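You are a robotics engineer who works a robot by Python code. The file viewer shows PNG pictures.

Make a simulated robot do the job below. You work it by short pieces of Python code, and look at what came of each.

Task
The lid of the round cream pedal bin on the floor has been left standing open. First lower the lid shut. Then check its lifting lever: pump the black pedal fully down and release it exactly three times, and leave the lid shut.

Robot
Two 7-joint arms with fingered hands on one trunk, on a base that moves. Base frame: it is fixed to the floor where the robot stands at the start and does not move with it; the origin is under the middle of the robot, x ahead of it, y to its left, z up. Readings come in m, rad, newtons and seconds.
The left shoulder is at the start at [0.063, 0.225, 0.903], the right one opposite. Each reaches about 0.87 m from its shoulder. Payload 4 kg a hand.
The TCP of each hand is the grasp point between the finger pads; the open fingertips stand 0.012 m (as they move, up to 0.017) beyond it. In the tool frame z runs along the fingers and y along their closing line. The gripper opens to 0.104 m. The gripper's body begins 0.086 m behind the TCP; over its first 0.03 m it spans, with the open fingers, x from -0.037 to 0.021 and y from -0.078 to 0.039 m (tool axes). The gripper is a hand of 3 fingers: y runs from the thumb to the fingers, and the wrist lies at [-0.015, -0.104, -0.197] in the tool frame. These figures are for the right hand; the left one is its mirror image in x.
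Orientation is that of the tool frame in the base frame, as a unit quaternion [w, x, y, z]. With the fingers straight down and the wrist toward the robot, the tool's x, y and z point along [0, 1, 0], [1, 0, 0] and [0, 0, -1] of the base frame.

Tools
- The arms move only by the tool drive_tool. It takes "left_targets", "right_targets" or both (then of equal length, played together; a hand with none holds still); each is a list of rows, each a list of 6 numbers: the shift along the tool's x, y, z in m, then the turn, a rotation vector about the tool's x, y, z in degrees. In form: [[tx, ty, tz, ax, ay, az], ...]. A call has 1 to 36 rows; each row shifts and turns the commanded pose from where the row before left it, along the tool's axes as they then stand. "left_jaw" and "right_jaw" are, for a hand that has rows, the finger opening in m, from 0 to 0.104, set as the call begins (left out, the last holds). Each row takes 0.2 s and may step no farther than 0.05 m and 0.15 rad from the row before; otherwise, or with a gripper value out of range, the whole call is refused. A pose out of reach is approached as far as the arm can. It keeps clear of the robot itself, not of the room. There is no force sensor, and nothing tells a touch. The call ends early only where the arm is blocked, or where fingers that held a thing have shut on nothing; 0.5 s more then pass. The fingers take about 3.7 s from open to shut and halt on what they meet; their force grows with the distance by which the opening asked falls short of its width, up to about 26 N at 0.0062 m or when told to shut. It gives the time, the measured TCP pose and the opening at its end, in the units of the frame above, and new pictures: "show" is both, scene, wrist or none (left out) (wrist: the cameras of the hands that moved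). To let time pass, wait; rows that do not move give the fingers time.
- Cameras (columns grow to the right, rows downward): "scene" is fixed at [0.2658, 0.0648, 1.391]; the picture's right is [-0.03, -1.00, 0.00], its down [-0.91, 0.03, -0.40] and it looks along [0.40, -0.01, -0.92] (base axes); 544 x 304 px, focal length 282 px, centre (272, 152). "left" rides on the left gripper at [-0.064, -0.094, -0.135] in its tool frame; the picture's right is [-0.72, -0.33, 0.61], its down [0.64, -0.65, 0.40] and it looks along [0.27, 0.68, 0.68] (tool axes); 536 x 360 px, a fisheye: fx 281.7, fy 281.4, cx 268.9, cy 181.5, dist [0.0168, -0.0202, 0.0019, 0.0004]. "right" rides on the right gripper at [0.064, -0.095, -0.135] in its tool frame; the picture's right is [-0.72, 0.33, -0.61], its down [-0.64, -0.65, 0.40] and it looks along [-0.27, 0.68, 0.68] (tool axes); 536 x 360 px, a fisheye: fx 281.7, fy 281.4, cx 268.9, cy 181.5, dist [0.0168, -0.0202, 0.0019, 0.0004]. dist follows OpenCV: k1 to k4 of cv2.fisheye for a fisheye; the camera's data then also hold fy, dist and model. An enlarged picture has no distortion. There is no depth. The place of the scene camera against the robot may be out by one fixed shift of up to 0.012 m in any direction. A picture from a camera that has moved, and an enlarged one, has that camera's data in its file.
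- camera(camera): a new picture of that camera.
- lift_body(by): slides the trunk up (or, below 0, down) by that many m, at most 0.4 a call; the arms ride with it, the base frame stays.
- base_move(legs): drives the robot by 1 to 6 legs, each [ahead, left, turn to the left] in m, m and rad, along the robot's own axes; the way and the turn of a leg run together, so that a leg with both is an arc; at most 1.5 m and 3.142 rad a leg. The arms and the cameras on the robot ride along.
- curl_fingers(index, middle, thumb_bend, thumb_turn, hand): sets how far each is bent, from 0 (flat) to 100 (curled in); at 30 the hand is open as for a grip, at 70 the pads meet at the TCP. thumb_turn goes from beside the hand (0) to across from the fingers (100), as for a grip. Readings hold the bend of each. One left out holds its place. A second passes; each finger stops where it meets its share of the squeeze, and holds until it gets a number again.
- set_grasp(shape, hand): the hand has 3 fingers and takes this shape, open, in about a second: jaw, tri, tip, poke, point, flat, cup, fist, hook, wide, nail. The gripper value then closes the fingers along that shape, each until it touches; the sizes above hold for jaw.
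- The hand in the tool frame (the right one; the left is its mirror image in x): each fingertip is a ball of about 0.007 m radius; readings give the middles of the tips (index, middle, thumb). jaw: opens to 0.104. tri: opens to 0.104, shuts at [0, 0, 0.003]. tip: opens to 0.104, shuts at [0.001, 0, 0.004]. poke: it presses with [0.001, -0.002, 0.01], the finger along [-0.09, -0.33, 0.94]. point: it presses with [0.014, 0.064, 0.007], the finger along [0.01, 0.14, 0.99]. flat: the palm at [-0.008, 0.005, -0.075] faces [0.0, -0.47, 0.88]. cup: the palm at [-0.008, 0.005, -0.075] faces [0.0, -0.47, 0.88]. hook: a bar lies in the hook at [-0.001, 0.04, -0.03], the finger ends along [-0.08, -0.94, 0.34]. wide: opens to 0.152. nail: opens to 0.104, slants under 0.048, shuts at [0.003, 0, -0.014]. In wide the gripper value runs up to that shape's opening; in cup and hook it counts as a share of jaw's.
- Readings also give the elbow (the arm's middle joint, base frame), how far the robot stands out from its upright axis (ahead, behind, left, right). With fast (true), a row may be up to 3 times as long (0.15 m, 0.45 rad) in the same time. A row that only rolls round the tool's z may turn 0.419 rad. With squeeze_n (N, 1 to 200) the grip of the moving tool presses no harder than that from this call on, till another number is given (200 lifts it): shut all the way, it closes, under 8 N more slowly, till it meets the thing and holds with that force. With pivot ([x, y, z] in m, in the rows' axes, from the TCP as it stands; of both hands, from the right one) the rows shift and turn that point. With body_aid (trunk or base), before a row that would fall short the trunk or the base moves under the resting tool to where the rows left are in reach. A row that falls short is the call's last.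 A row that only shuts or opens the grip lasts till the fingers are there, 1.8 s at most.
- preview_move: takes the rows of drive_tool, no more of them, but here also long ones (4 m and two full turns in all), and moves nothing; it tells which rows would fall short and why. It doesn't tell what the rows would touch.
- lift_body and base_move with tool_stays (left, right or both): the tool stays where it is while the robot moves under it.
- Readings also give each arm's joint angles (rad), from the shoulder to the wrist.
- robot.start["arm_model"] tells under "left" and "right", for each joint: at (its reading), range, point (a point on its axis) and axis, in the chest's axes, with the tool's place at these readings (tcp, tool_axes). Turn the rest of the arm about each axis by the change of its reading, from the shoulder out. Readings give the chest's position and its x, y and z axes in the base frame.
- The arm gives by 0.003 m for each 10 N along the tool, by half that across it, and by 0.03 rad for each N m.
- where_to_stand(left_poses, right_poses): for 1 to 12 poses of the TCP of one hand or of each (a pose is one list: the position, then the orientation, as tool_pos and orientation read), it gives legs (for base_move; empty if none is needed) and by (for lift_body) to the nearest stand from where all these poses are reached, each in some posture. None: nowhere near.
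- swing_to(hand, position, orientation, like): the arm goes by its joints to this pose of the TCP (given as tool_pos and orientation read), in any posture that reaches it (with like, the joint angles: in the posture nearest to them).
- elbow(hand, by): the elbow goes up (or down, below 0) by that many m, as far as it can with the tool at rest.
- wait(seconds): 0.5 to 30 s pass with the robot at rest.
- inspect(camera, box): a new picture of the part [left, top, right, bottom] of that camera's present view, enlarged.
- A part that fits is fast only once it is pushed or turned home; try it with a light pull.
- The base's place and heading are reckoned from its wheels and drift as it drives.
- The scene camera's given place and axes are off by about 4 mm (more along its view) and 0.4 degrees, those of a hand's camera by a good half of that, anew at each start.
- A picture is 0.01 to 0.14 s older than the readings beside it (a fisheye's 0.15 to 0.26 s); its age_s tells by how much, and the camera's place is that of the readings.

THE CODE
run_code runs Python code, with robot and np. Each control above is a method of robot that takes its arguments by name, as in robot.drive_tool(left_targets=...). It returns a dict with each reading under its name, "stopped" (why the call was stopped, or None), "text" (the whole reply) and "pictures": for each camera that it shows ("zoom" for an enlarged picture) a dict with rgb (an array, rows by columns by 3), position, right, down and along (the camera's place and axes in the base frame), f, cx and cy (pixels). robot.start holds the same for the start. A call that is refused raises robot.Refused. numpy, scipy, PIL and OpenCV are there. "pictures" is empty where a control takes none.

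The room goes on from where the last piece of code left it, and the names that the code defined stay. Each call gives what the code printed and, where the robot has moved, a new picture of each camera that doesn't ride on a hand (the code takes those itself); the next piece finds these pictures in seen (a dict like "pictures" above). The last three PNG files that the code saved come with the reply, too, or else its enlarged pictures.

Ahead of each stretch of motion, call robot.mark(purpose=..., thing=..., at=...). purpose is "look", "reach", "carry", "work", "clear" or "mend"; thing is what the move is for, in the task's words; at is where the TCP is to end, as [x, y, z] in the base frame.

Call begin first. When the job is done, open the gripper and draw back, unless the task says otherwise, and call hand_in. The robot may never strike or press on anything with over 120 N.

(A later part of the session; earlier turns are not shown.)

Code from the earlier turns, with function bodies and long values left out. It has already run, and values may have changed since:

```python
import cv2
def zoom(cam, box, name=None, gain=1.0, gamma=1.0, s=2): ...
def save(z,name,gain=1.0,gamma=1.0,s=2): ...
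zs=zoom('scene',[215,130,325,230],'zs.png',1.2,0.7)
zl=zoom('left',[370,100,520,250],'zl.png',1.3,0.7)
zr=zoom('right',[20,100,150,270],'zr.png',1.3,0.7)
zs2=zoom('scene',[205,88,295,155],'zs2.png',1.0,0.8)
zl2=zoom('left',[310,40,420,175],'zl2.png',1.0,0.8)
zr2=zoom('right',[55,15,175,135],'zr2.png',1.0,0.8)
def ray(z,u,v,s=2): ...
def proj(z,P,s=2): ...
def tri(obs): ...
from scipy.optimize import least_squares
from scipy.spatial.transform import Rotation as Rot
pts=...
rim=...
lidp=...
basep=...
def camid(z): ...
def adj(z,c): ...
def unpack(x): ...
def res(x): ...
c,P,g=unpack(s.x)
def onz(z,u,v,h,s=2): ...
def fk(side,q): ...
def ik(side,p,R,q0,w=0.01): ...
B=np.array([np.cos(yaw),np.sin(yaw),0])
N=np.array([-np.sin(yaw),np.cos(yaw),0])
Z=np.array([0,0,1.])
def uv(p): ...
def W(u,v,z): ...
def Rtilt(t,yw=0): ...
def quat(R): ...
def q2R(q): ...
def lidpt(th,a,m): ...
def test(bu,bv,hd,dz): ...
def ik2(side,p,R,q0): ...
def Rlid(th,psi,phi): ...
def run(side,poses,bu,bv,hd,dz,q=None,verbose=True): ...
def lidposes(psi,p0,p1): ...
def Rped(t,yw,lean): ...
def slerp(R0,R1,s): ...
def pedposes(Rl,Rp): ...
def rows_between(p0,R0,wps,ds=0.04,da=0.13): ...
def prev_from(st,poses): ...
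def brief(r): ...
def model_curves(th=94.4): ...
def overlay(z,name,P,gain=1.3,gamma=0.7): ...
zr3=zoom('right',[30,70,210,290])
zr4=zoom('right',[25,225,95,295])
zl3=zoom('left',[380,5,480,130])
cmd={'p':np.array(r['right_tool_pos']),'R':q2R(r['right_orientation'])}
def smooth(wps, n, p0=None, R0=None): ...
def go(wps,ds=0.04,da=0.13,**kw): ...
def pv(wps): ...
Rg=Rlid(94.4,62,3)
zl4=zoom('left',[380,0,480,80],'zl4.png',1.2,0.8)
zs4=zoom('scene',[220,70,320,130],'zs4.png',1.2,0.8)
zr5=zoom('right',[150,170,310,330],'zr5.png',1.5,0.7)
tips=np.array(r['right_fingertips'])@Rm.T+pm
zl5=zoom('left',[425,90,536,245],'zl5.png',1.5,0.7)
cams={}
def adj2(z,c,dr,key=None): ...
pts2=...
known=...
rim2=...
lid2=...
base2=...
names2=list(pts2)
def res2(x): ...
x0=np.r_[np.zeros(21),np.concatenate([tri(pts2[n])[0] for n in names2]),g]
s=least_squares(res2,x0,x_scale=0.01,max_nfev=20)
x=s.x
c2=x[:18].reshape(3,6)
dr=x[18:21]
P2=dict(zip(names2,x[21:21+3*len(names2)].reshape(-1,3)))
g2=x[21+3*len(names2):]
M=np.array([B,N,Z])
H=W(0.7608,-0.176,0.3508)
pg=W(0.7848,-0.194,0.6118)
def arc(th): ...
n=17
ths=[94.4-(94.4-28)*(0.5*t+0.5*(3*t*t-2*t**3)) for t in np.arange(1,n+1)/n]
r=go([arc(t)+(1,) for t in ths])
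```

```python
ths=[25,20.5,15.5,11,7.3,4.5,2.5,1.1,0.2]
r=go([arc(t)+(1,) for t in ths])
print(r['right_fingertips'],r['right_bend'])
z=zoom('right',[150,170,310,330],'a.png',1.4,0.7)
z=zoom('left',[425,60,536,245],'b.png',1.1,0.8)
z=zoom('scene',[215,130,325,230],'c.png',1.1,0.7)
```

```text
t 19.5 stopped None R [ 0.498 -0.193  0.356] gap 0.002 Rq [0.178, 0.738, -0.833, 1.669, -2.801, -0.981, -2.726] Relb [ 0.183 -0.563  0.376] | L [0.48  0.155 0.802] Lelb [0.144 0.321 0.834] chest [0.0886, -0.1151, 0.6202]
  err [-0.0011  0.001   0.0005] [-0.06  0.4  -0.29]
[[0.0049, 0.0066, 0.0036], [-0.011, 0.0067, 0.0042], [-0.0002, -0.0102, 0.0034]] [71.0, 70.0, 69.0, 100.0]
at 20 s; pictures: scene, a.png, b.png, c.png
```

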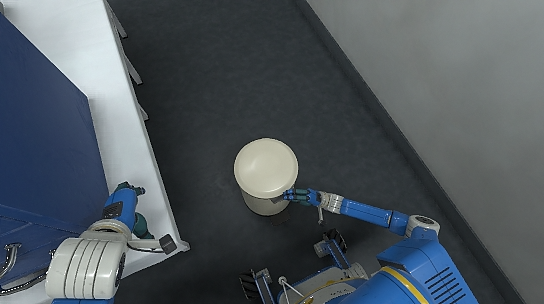

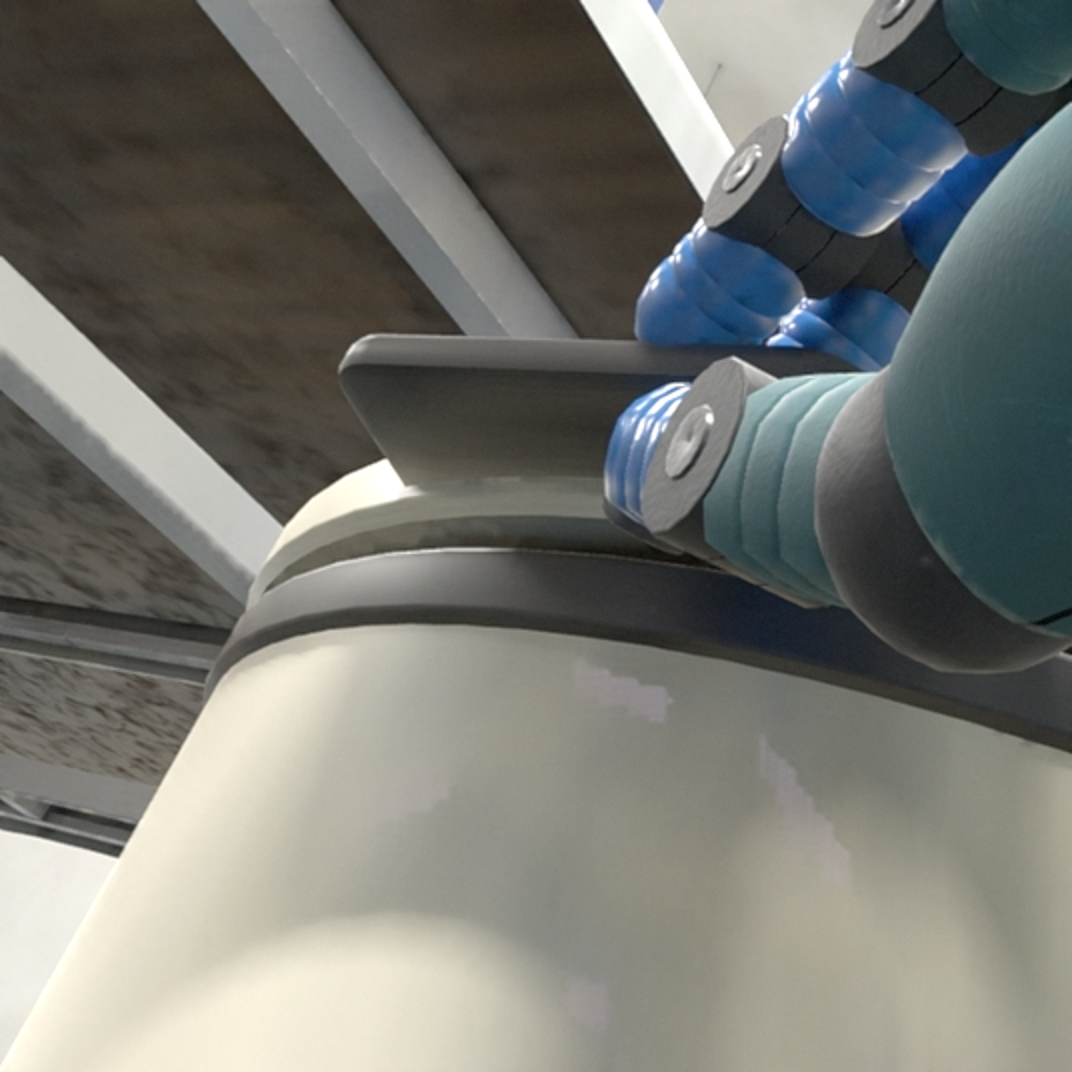

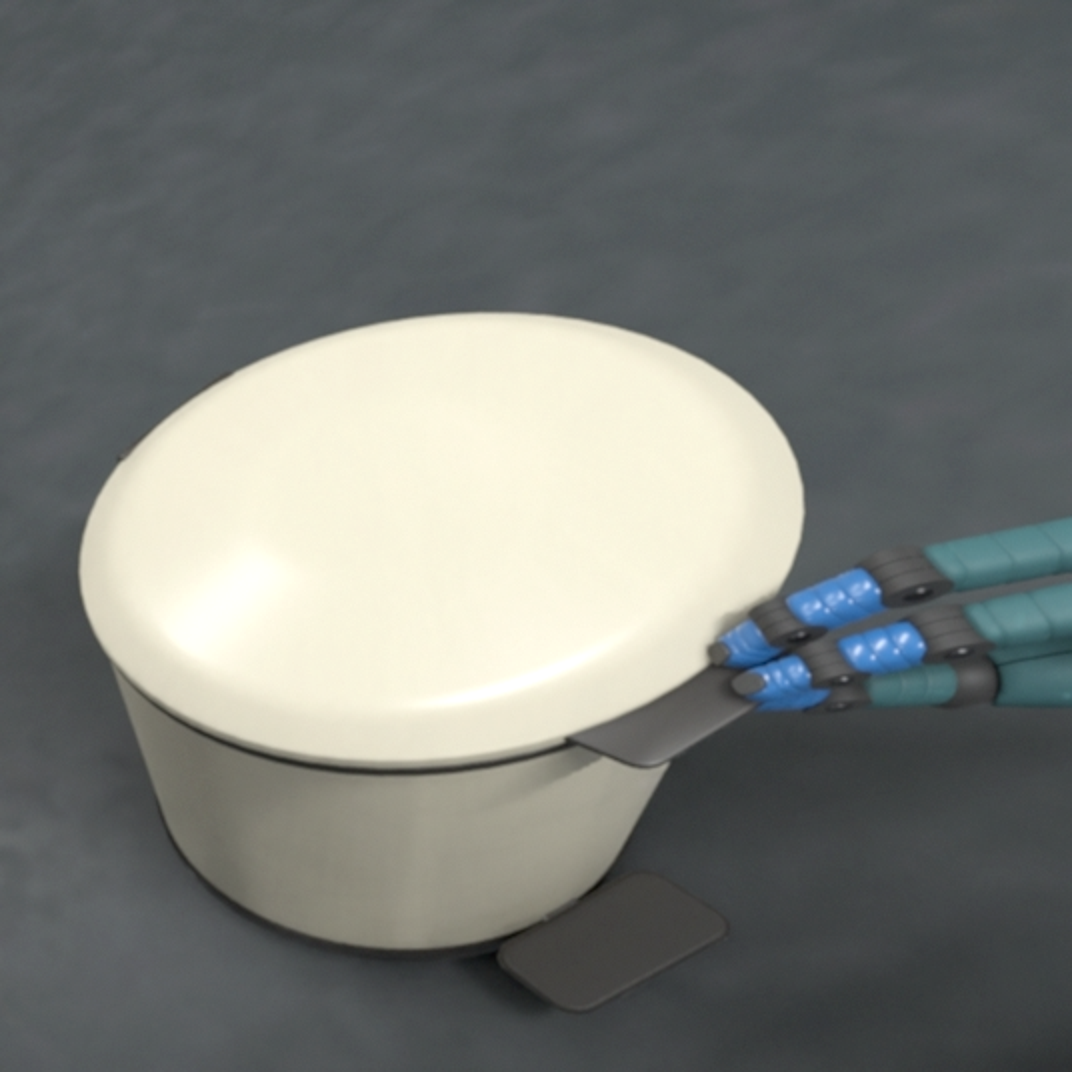

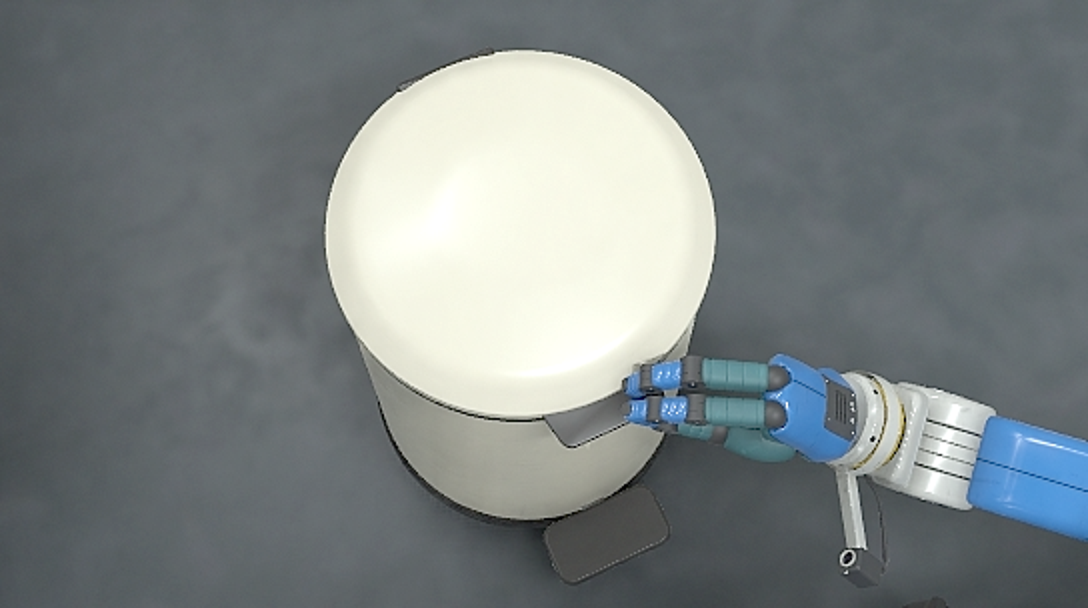

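```python
pb=W(0.468,-0.222,0.348)
robot.mark(purpose='clear',thing='lid of the pedal bin',at=[float(x) for x in pb])
p0=cmd['p'].copy(); Rl=cmd['R']
r=go([(p0-0.001*Z,Rl,2),(p0-0.002*Z,Rl,2)]+smooth(([pb],Rl),3,p0=p0-0.002*Z),right_jaw=0.026,squeeze_n=200)
z=zoom('right',[110,140,270,300],'a.png',1.4,0.7)
zsh_l=zoom('left',[425,60,536,245],'b.png',1.1,0.8)
zsh_s=zoom('scene',[215,130,325,230],'c.png',1.1,0.7)
for t,yw,le in [(12,90,12),(15,80,12),(12,100,12),(5,90,12)]:
    Rp=Rped(t,yw,le); ph=W(0.477,-0.175,0.075)
    path=smooth(([W(0.455,-0.20,0.22),ph],Rp),13)+[(W(0.477,-0.175,0.01),Rp,1)]
    print((t,yw,le),pv(path))
```

```text
t 22.9 stopped None R [ 0.468 -0.225  0.347] gap 0.0269 Rq [0.093, 0.815, -0.82, 1.716, -2.803, -1.042, -2.735] Relb [ 0.159 -0.583  0.388] | L [0.48  0.155 0.803] Lelb [0.144 0.321 0.834] chest [0.0886, -0.1154, 0.6202]
  err [-0.0003 -0.0031 -0.0008] [ 0.1   0.08 -0.13]
(12, 90, 12) every row is in reach
right fingertips at the last pose, as now bent (base frame): [[0.495, 0.036, 0.009], [0.51, 0.042, 0.013], [0.517, 0.001, 0.003]]
(15, 80, 12) every row is in reach
right fingertips at the last pose, as now bent (base frame): [[0.498, 0.038, 0.011], [0.514, 0.041, 0.014], [0.514, 0.001, 0.001]]
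(12, 100, 12) every row is in reach
right fingertips at the last pose, as now bent (base frame): [[0.492, 0.033, 0.008], [0.506, 0.042, 0.012], [0.52, 0.003, 0.004]]
(5, 90, 12) every row is in reach
right fingertips at the last pose, as now bent (base frame): [[0.496, 0.036, 0.006], [0.511, 0.042, 0.01], [0.517, 0.001, 0.005]]
at 23 s; pictures: scene, a.png, b.png, c.png
```

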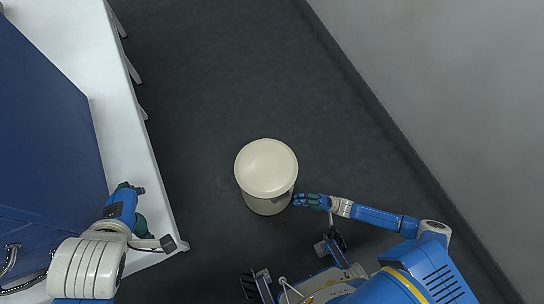

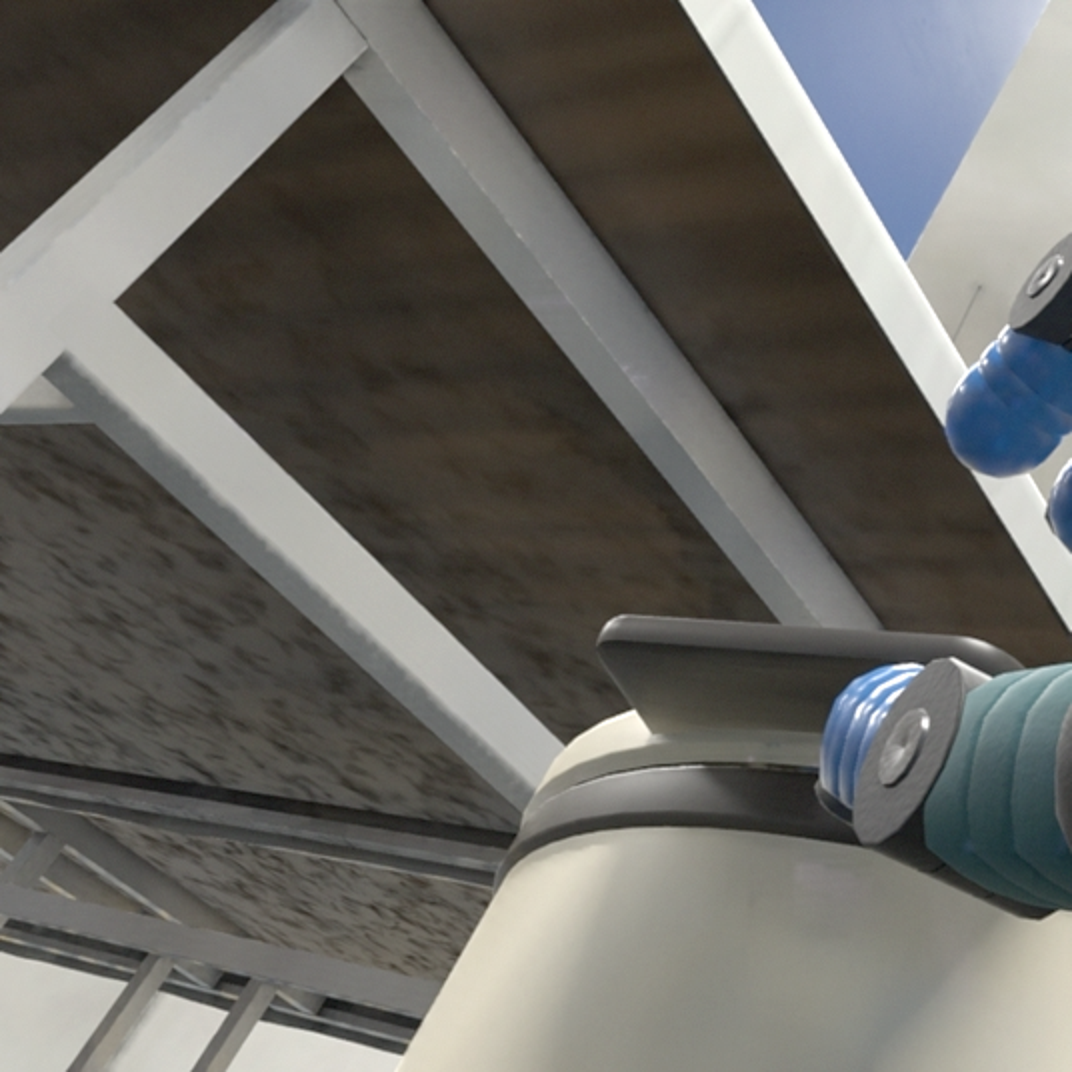

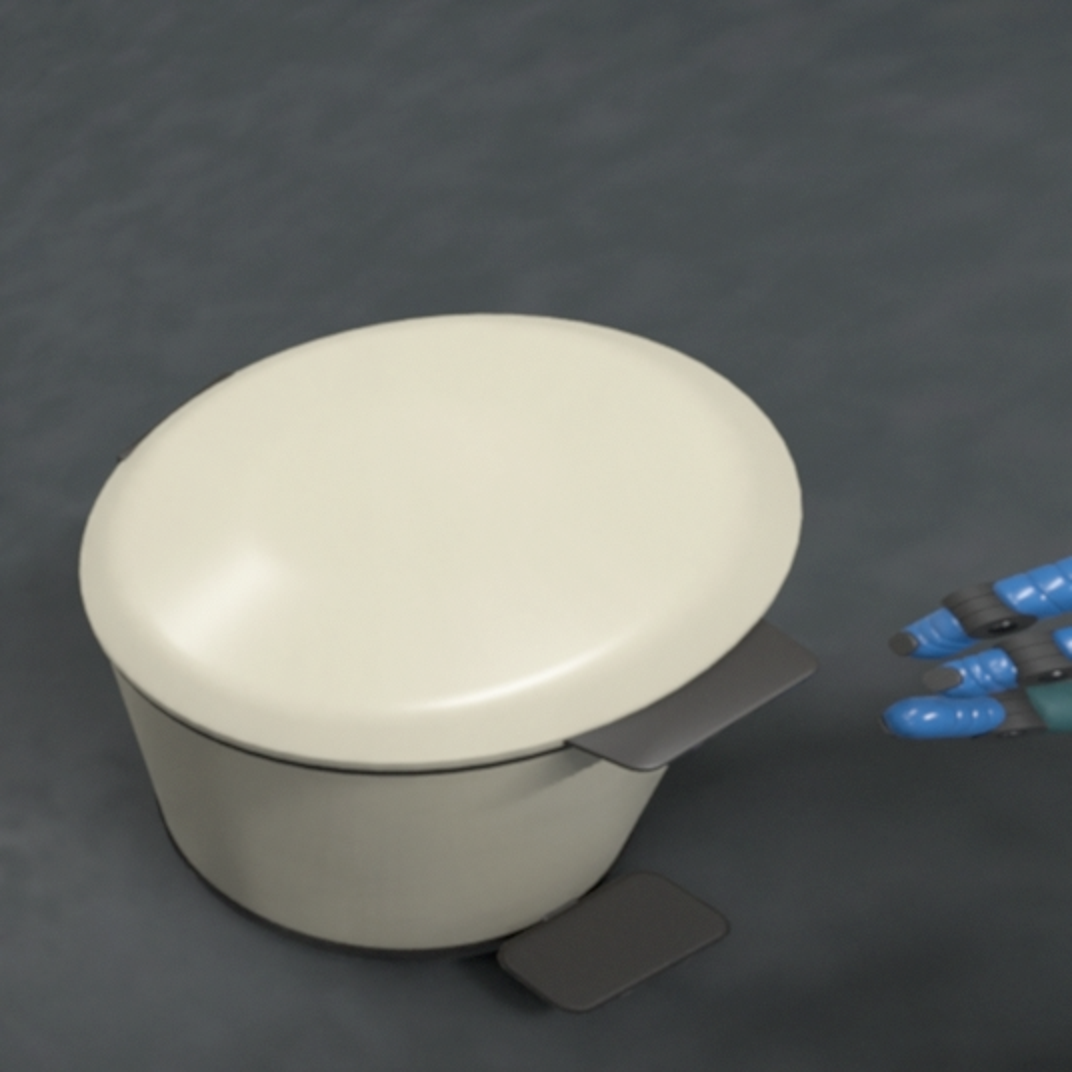

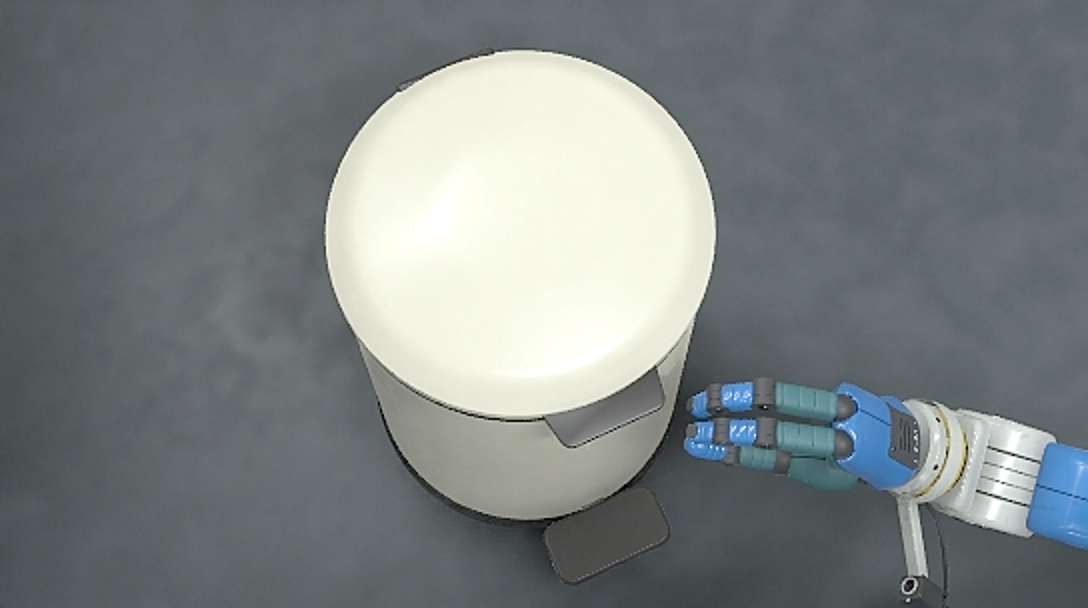

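```python
Rp=Rped(13,88,10); TIP=np.array([0.001,-0.002,0.010])
def tcp_for(u,v,z): return W(u,v,z)-Rp@TIP
ph=tcp_for(0.479,-0.175,0.062)
path=smooth(([W(0.45,-0.205,0.22),ph],Rp),13)
t=pv(path+[(tcp_for(0.479,-0.175,0.0),Rp,1)]); print(t)
if t.startswith('every'):
    robot.mark(purpose='reach',thing='black pedal',at=[float(x) for x in ph])
    r=robot.set_grasp(shape='poke',hand='right'); brief(r)
    r=go(path)
    print(r['right_fingertips'],r['right_bend'])
    r3=robot.camera(camera='right')['pictures']['right']; save(r3,'a.png',1.3,0.7)
    zr6=zoom('right',[150,170,330,350],'b.png',1.5,0.7)
    zl6=zoom('left',[480,195,536,250],'c.png',1.5,0.7)
```

```text
every row is in reach
right fingertips at the last pose, as now bent (base frame): [[0.497, 0.036, 0.01], [0.512, 0.042, 0.013], [0.518, 0.001, 0.003]]
t 24.5 stopped None R [ 0.468 -0.225  0.347] gap 0.0 Rq [0.093, 0.813, -0.822, 1.714, -2.803, -1.044, -2.735] Relb [ 0.159 -0.583  0.388] | L [0.48  0.155 0.803] Lelb [0.144 0.321 0.834] chest [0.0886, -0.1154, 0.6202]
t 27.6 stopped None R [ 0.481 -0.176  0.072] gap 0.0 Rq [0.953, 0.702, -1.857, 1.47, -2.77, -0.169, -2.752] Relb [ 0.367 -0.515  0.486] | L [0.48  0.155 0.803] Lelb [0.144 0.321 0.834] chest [0.0888, -0.115, 0.6205]
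  err [ 0.0026 -0.0002 -0.0005] [0.02 0.07 0.11]
[[0.0021, -0.0006, 0.0031], [-0.0096, -0.004, -0.0473], [0.0065, -0.0023, -0.0404]] [71.0, 93.0, 100.0, 100.0]
at 28 s; pictures: scene, a.png, b.png, c.png
```

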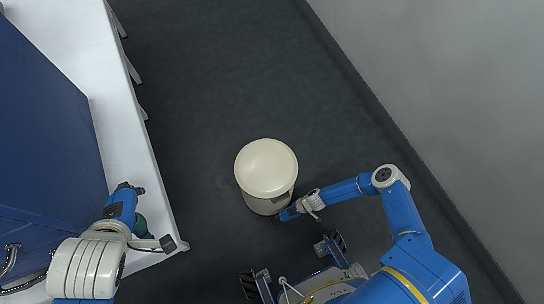

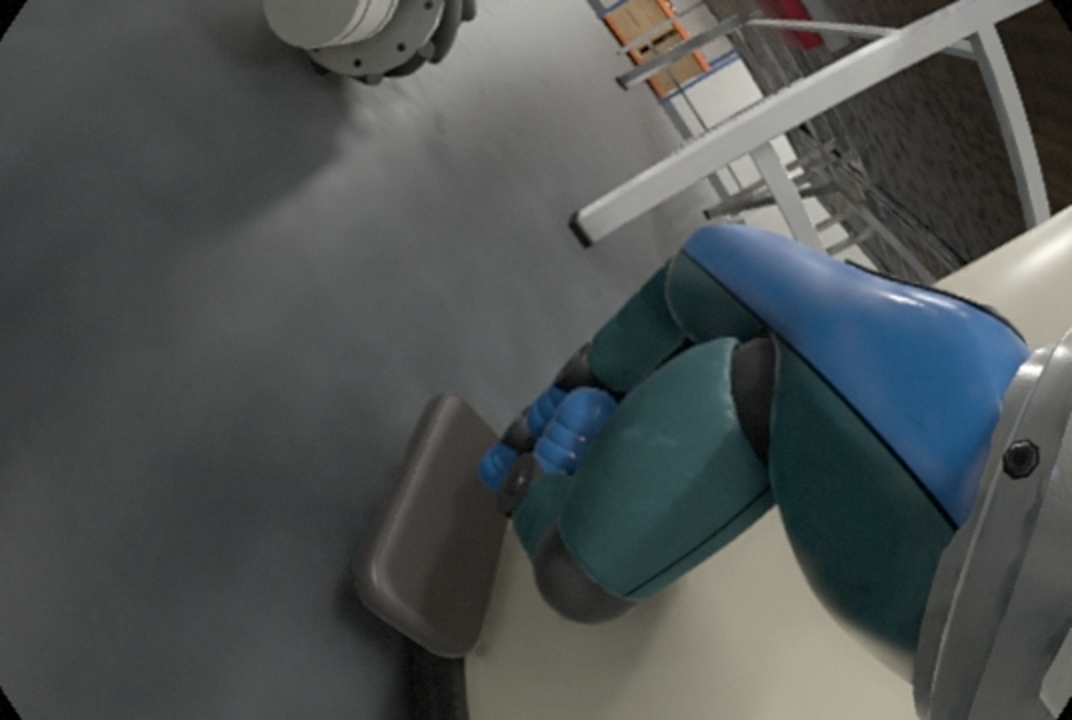

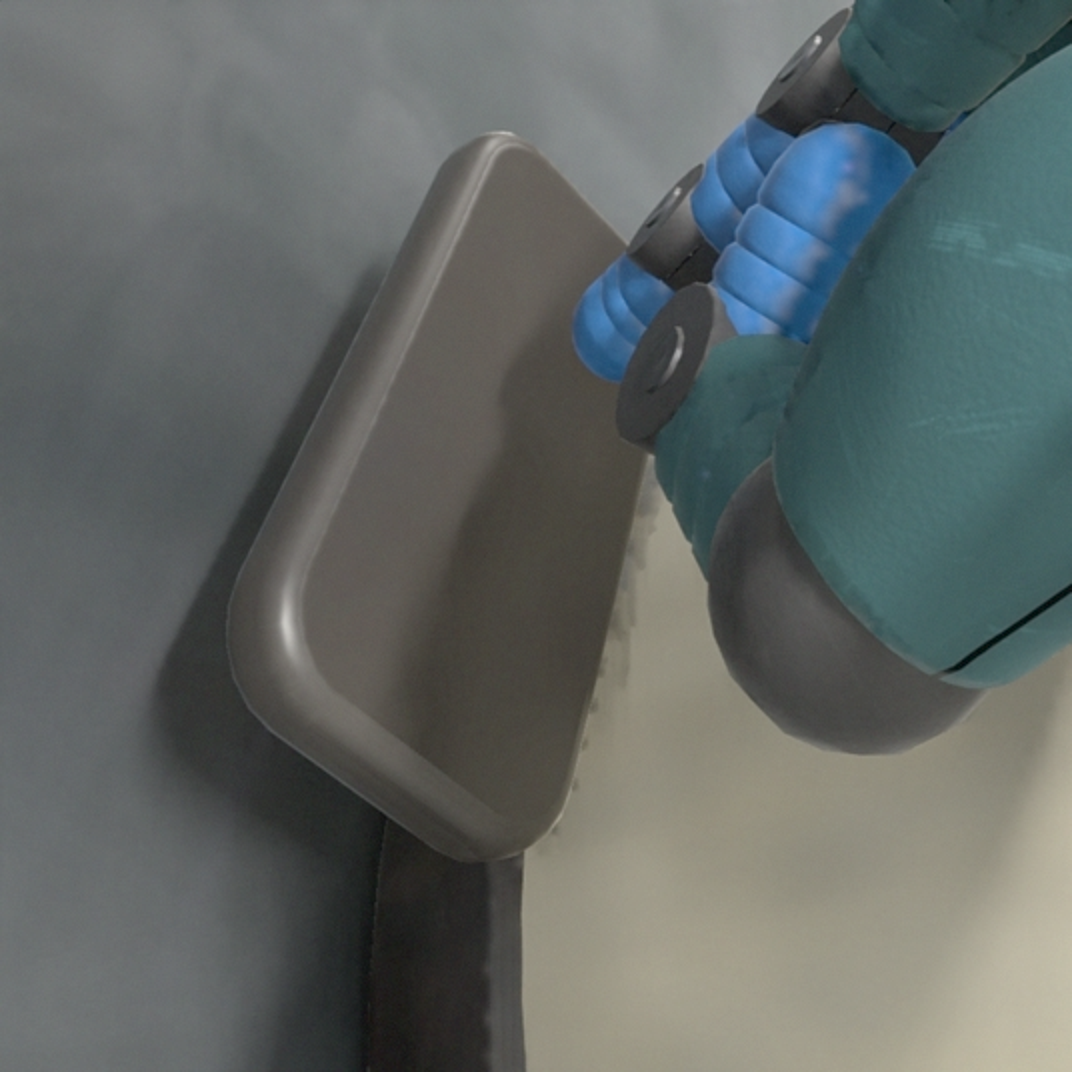

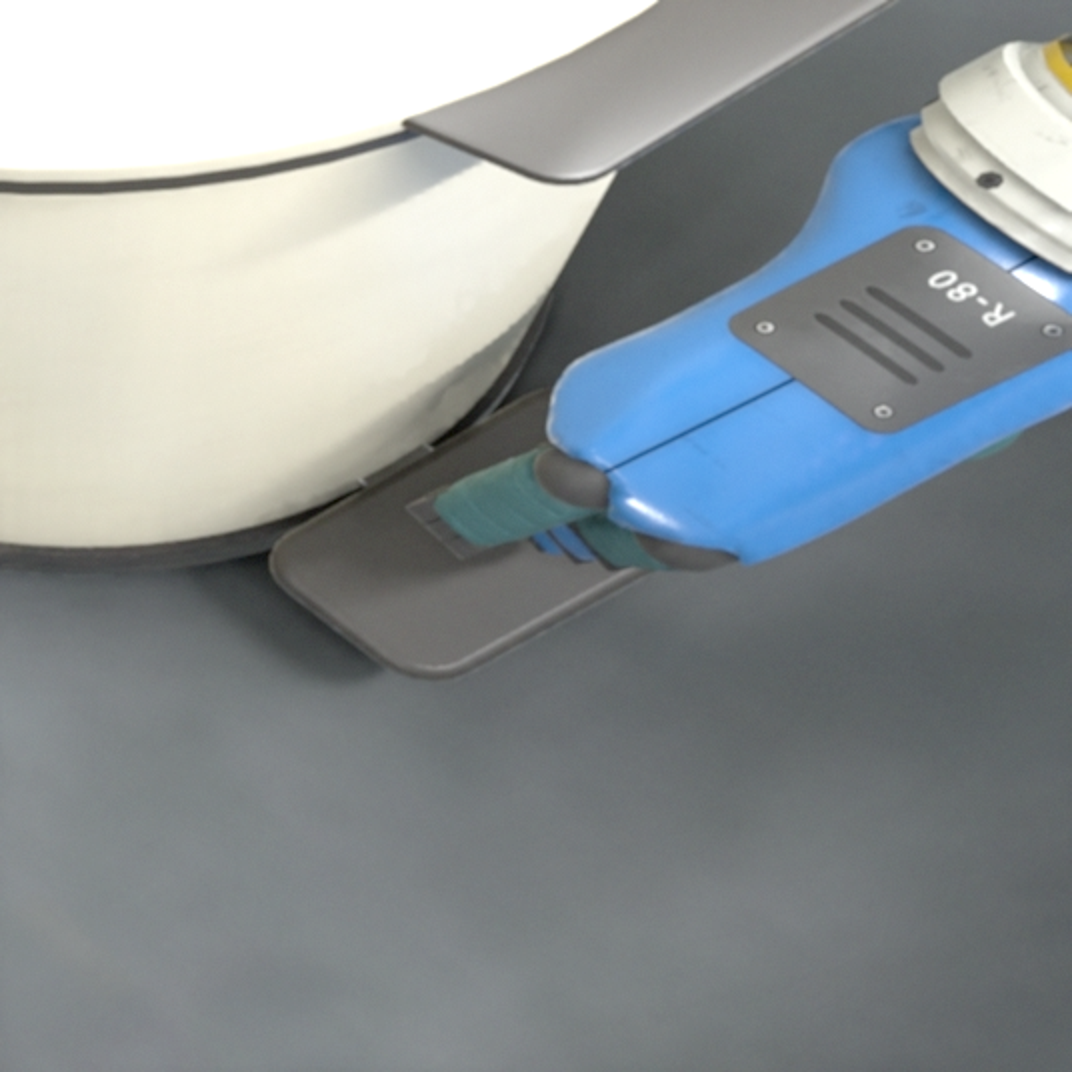

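```python
def AR(z): return adj2(z,c2,dr,(2,1))
def AL(z): return adj2(z,c2,dr,(1,1))
def AS(z): return adj2(z,c2,dr,(0,0))
def on_plane(za,pa,zb,l1,l2):
    o,d=ray(za,*pa); ob,d1=ray(zb,*l1); _,d2=ray(zb,*l2); n=np.cross(d1,d2)
    return (M@(o+d*((ob-o)@n)/(d@n))).round(4)
for pa in [(480,185),(312,560)]: print('front',on_plane(AR(zr6),pa,AR(zr4),(375,470),(660,636)),on_plane(AR(zr6),pa,AL(zl6),(470,653),(600,583)))
for pa in [(335,690),(480,800)]: print('side',on_plane(AR(zr6),pa,AR(zr4),(735,635),(845,527)))
Rm=q2R(r['right_orientation']); pm=np.array(r['right_tool_pos']); print('tip',uv(pm+Rm@np.array(r['right_fingertips'][0])))
def lid_angle(name=None):
    z=zoom('left',[385,5,536,200]); za=AL(z)
    a=z['rgb'].astype(float); gray=cv2.GaussianBlur(a.mean(2),(0,0),1.0)
    best=[]
    for th in np.arange(-2,100,0.25):
        t=np.radians(np.r_[np.linspace(25,110,25)])
        def ring(R): return proj(za,np.array([lidpt(th,0.1245+R*np.cos(k),-0.0026)+N*R*np.sin(k) for k in t]),1).astype(np.float32)
        def samp(p): return cv2.remap(gray.astype(np.float32),p[None,:,0].copy(),p[None,:,1].copy(),cv2.INTER_LINEAR,borderMode=cv2.BORDER_REPLICATE)[0]
        best.append((np.mean(samp(ring(0.117))-samp(ring(0.131))),th))
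    th=max(best)[1]
    if name: overlay(za,name,np.vstack([model_curves(th)[146:219:2],[lidpt(k,0.2665,0.003)+0.033*N for k in range(0,100,5)]]),1.1,0.8)
    return th,z
```

```text
front [ 0.4637 -0.1541  0.0497] [ 0.463  -0.1556  0.051 ]
front [ 0.4616 -0.2172  0.0541] [ 0.4618 -0.2169  0.0537]
side [ 0.4788 -0.218   0.0398]
side [ 0.5018 -0.2186  0.0407]
tip [ 0.479 -0.175  0.068]
at 28 s; pictures: none, as the robot has not moved
```

```python
def tipinfo(r):
    Rm=q2R(r['right_orientation']); pm=np.array(r['right_tool_pos'])
    t=M@(pm+Rm@np.array(r['right_fingertips'][0])); t[2]-=0.007
    print('  tip bottom',t.round(4),r['right_fingertips'][0],r['right_bend']); return t
robot.mark(purpose='work',thing='black pedal',at=[float(x) for x in tcp_for(0.478,-0.175,0.012)])
r=go([(tcp_for(0.478,-0.175,z),Rp,1) for z in (0.055,0.048,0.043,0.039,0.035,0.031,0.028)]); tipinfo(r)
print(lid_angle('a.png')[0])
z=zoom('right',[150,130,330,310],'b.png',1.5,0.7)
```

```text
t 29.5 stopped None R [ 0.479 -0.174  0.044] gap 0.0 Rq [0.899, 0.641, -1.852, 1.354, -2.78, -0.223, -2.77] Relb [ 0.361 -0.5    0.46 ] | L [0.48  0.156 0.802] Lelb [0.144 0.321 0.834] chest [0.0899, -0.116, 0.6203]
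  err [0.0015 0.0009 0.0058] [-0.43 -0.    0.03]
  tip bottom [ 0.476  -0.1756  0.0346] [0.003, -0.0017, 0.0015] [71.0, 93.0, 100.0, 100.0]
20.25
at 30 s; pictures: scene, a.png, b.png
```

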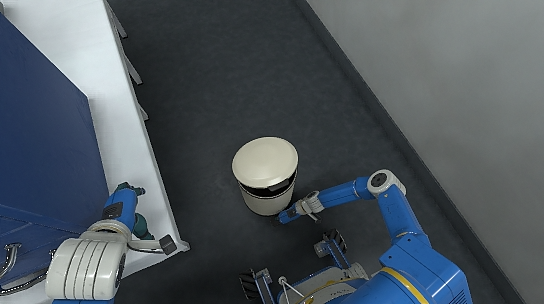

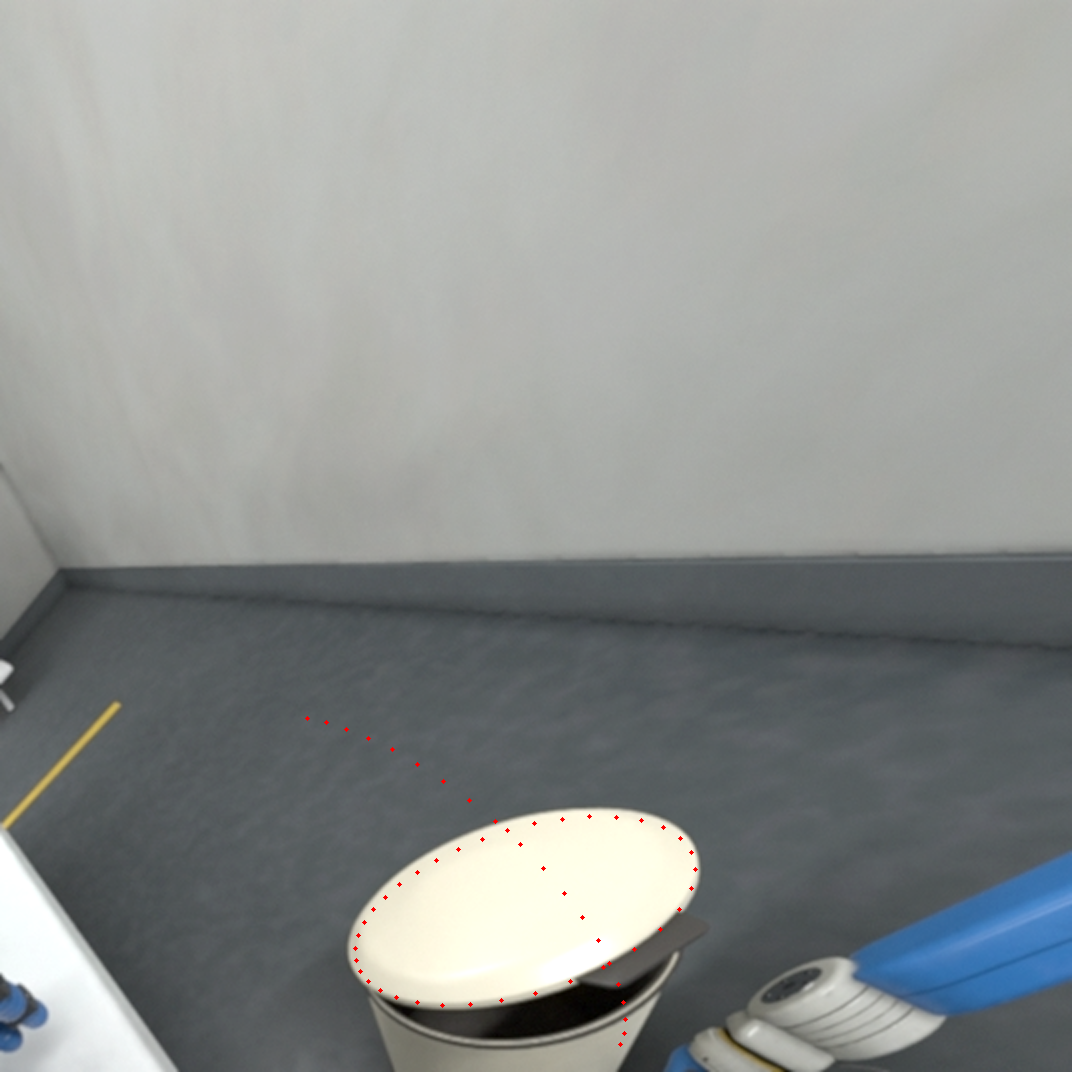

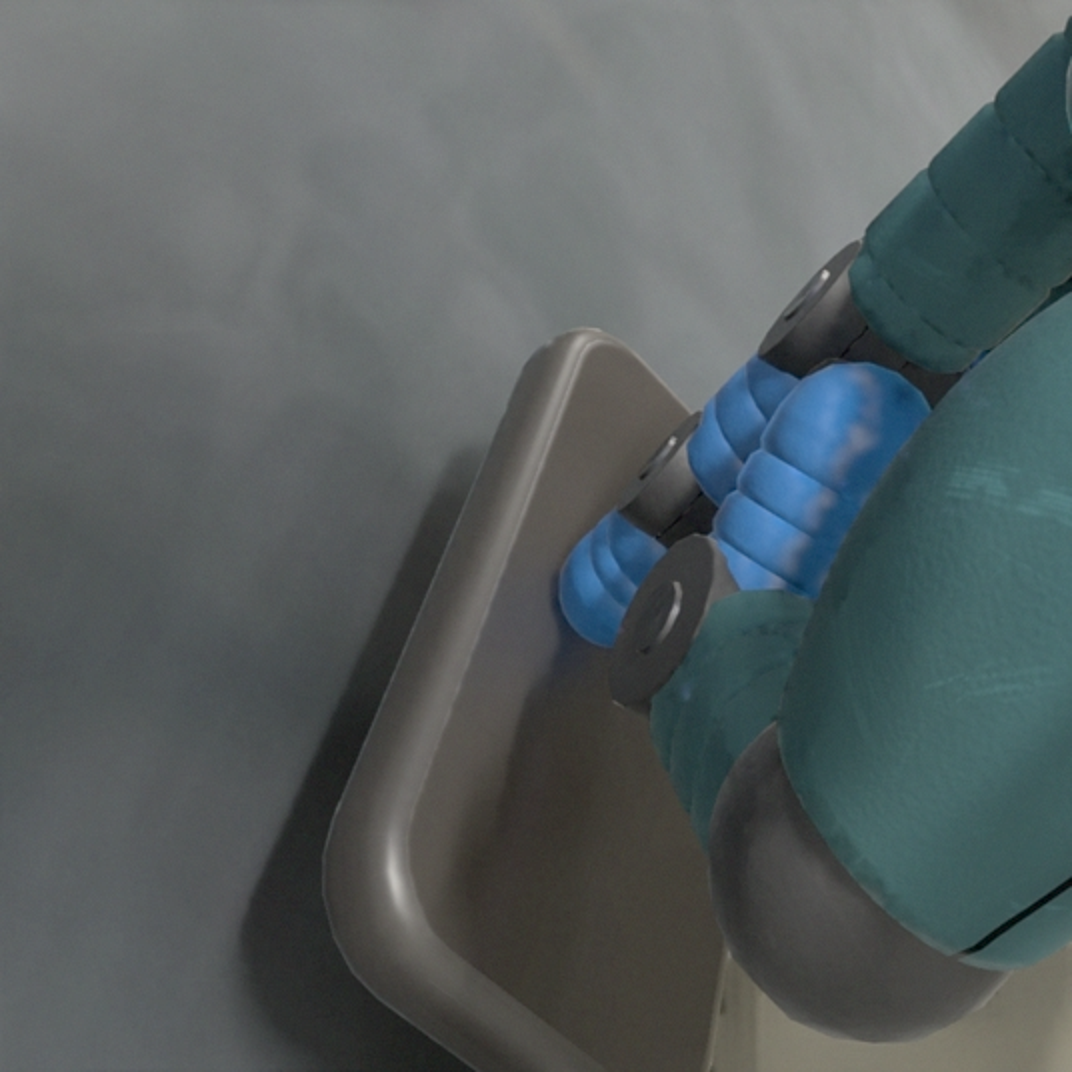

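```python
r=go([(tcp_for(0.478,-0.175,z),Rp,1) for z in (0.026,0.024,0.022,0.020,0.018,0.016,0.0145)]); tipinfo(r)
print(lid_angle('a.png')[0])
z=zoom('right',[150,150,340,340],'b.png',1.5,0.7)
z=zoom('scene',[215,100,325,230],'c.png',1.1,0.7)
```

```text
t 31.4 stopped None R [ 0.477 -0.177  0.028] gap 0.0 Rq [0.871, 0.609, -1.852, 1.288, -2.787, -0.248, -2.779] Relb [ 0.359 -0.494  0.449] | L [0.48  0.156 0.802] Lelb [0.144 0.321 0.834] chest [0.0902, -0.1159, 0.6202]
  err [ 0.0002 -0.0018  0.0038] [-0.2   0.02  0.13]
  tip bottom [ 0.4769 -0.1736  0.0188] [0.0011, 0.0028, 0.0033] [70.0, 93.0, 100.0, 100.0]
68.25
at 32 s; pictures: scene, a.png, b.png, c.png
```

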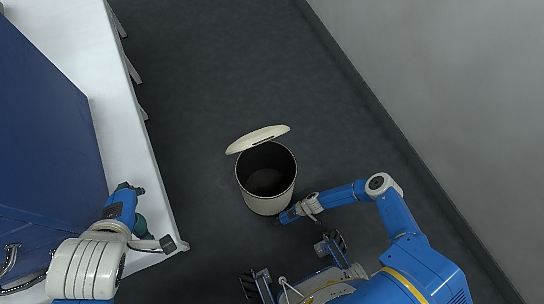

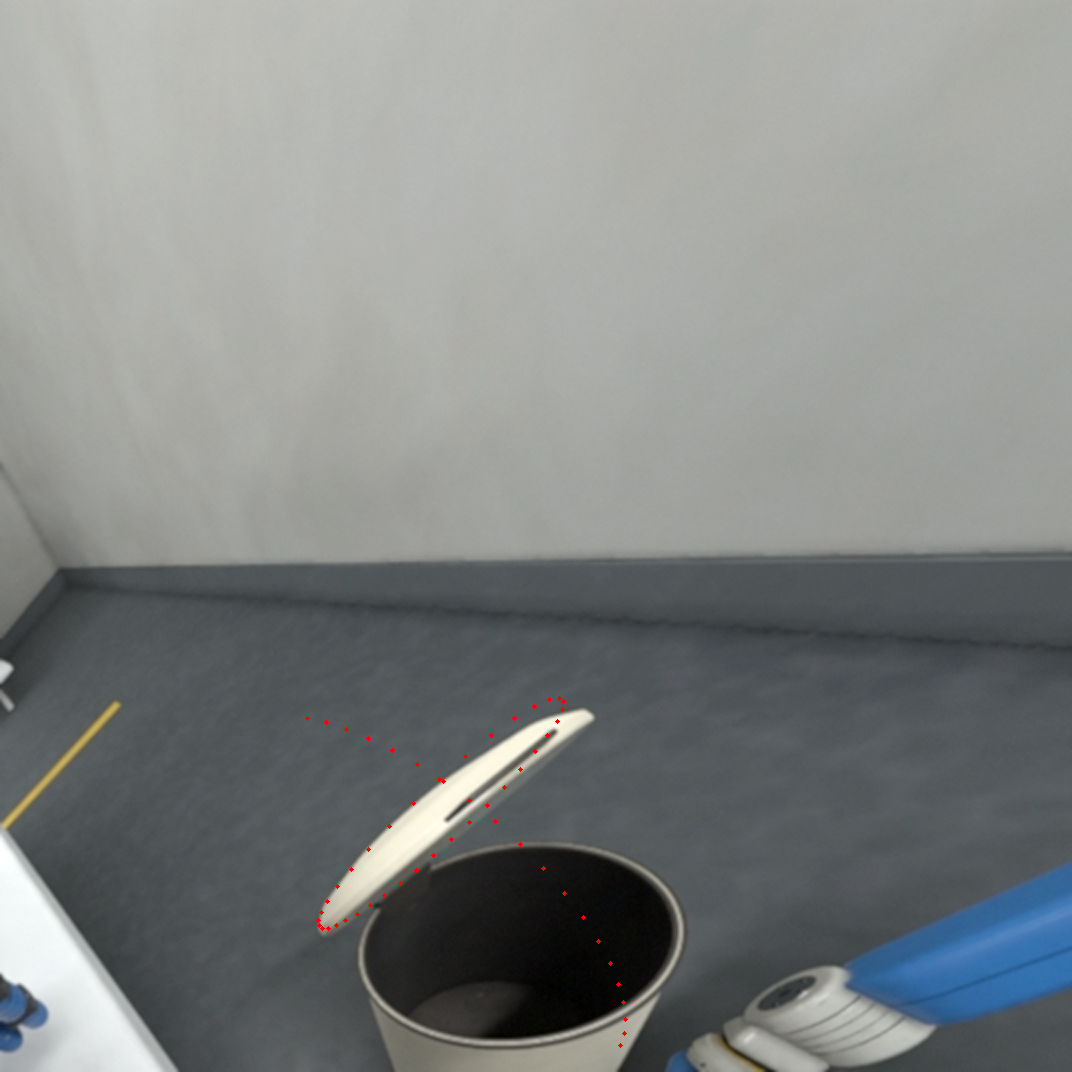

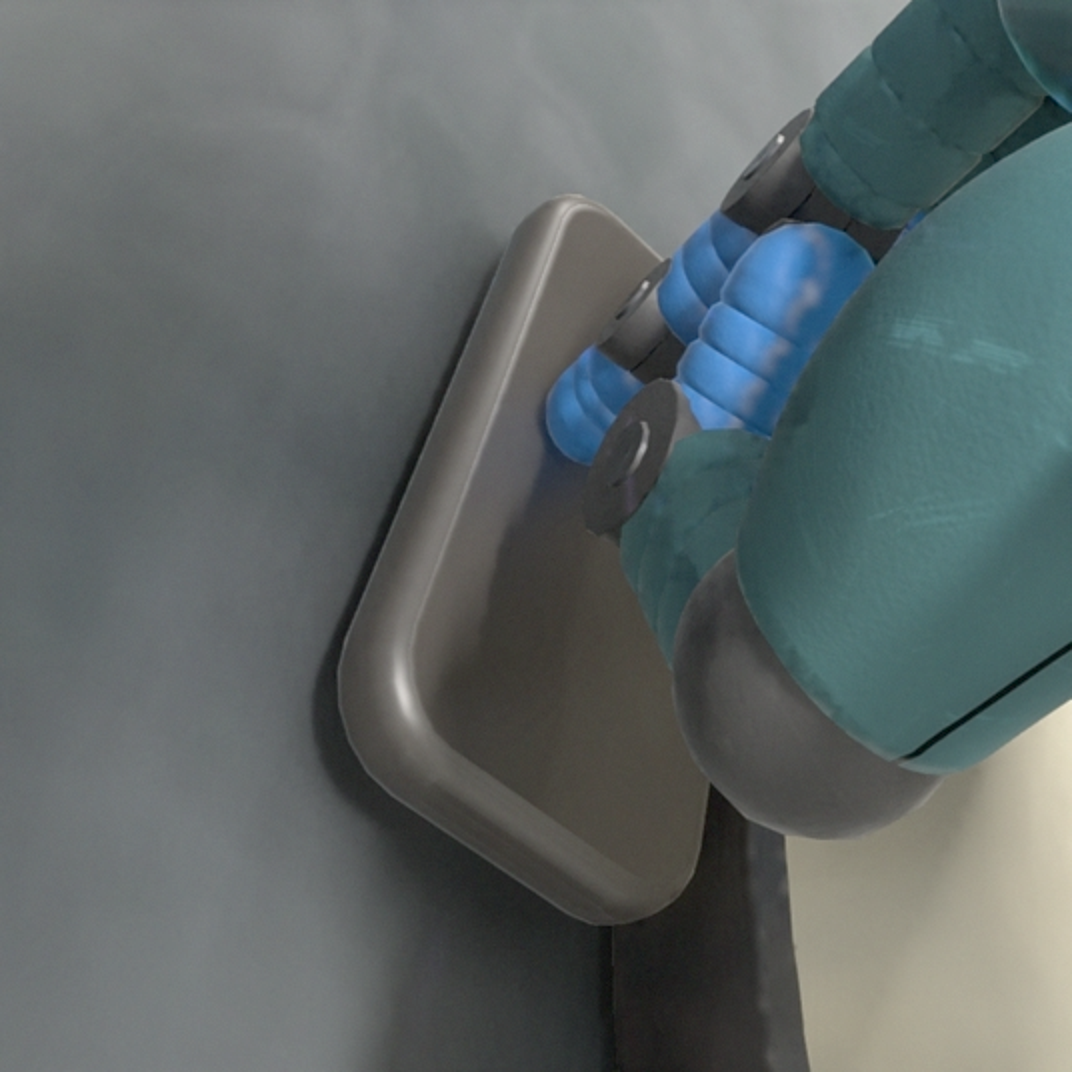

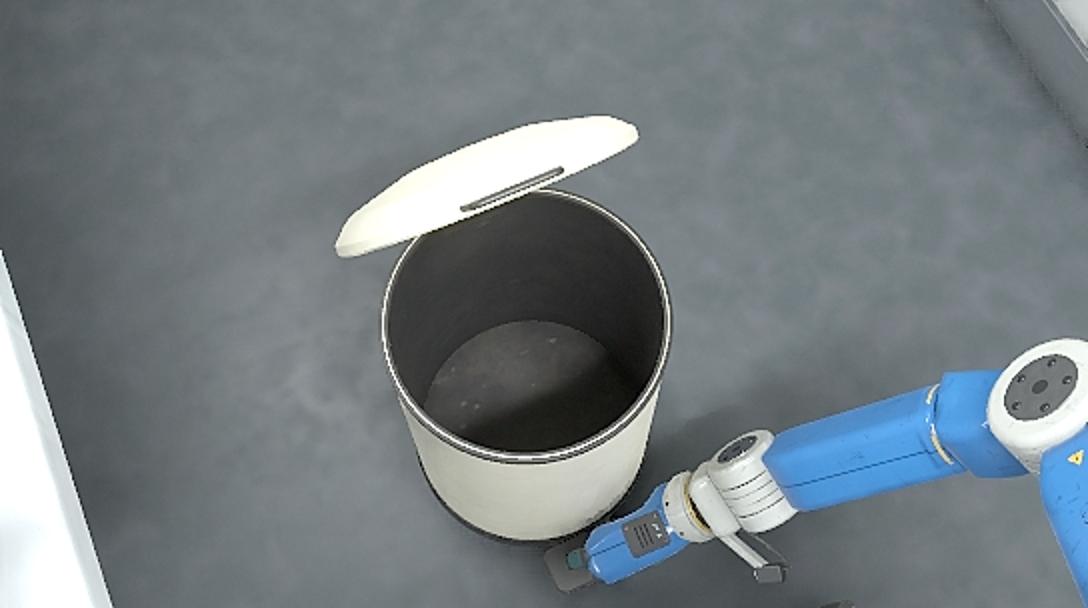

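```python
r=go([(tcp_for(0.478,-0.175,z),Rp,1) for z in (0.013,0.0115,0.010,0.0085)]); tipinfo(r)
print(lid_angle('a.png')[0])
z=zoom('right',[150,150,340,340],'b.png',1.5,0.7)
z=zoom('scene',[215,100,325,230],'c.png',1.1,0.7)
```

```text
t 32.5 stopped None R [ 0.478 -0.175  0.025] gap 0.0 Rq [0.866, 0.599, -1.854, 1.267, -2.787, -0.264, -2.777] Relb [ 0.358 -0.49   0.448] | L [0.48  0.156 0.803] Lelb [0.144 0.321 0.834] chest [0.0899, -0.1159, 0.6205]
  err [0.0003 0.     0.0065] [-0.29 -0.11  0.12]
  tip bottom [ 0.4766 -0.1733  0.0155] [0.0015, 0.0013, 0.0029] [70.0, 93.0, 100.0, 100.0]
74.25
at 32 s; pictures: scene, a.png, b.png, c.png
```

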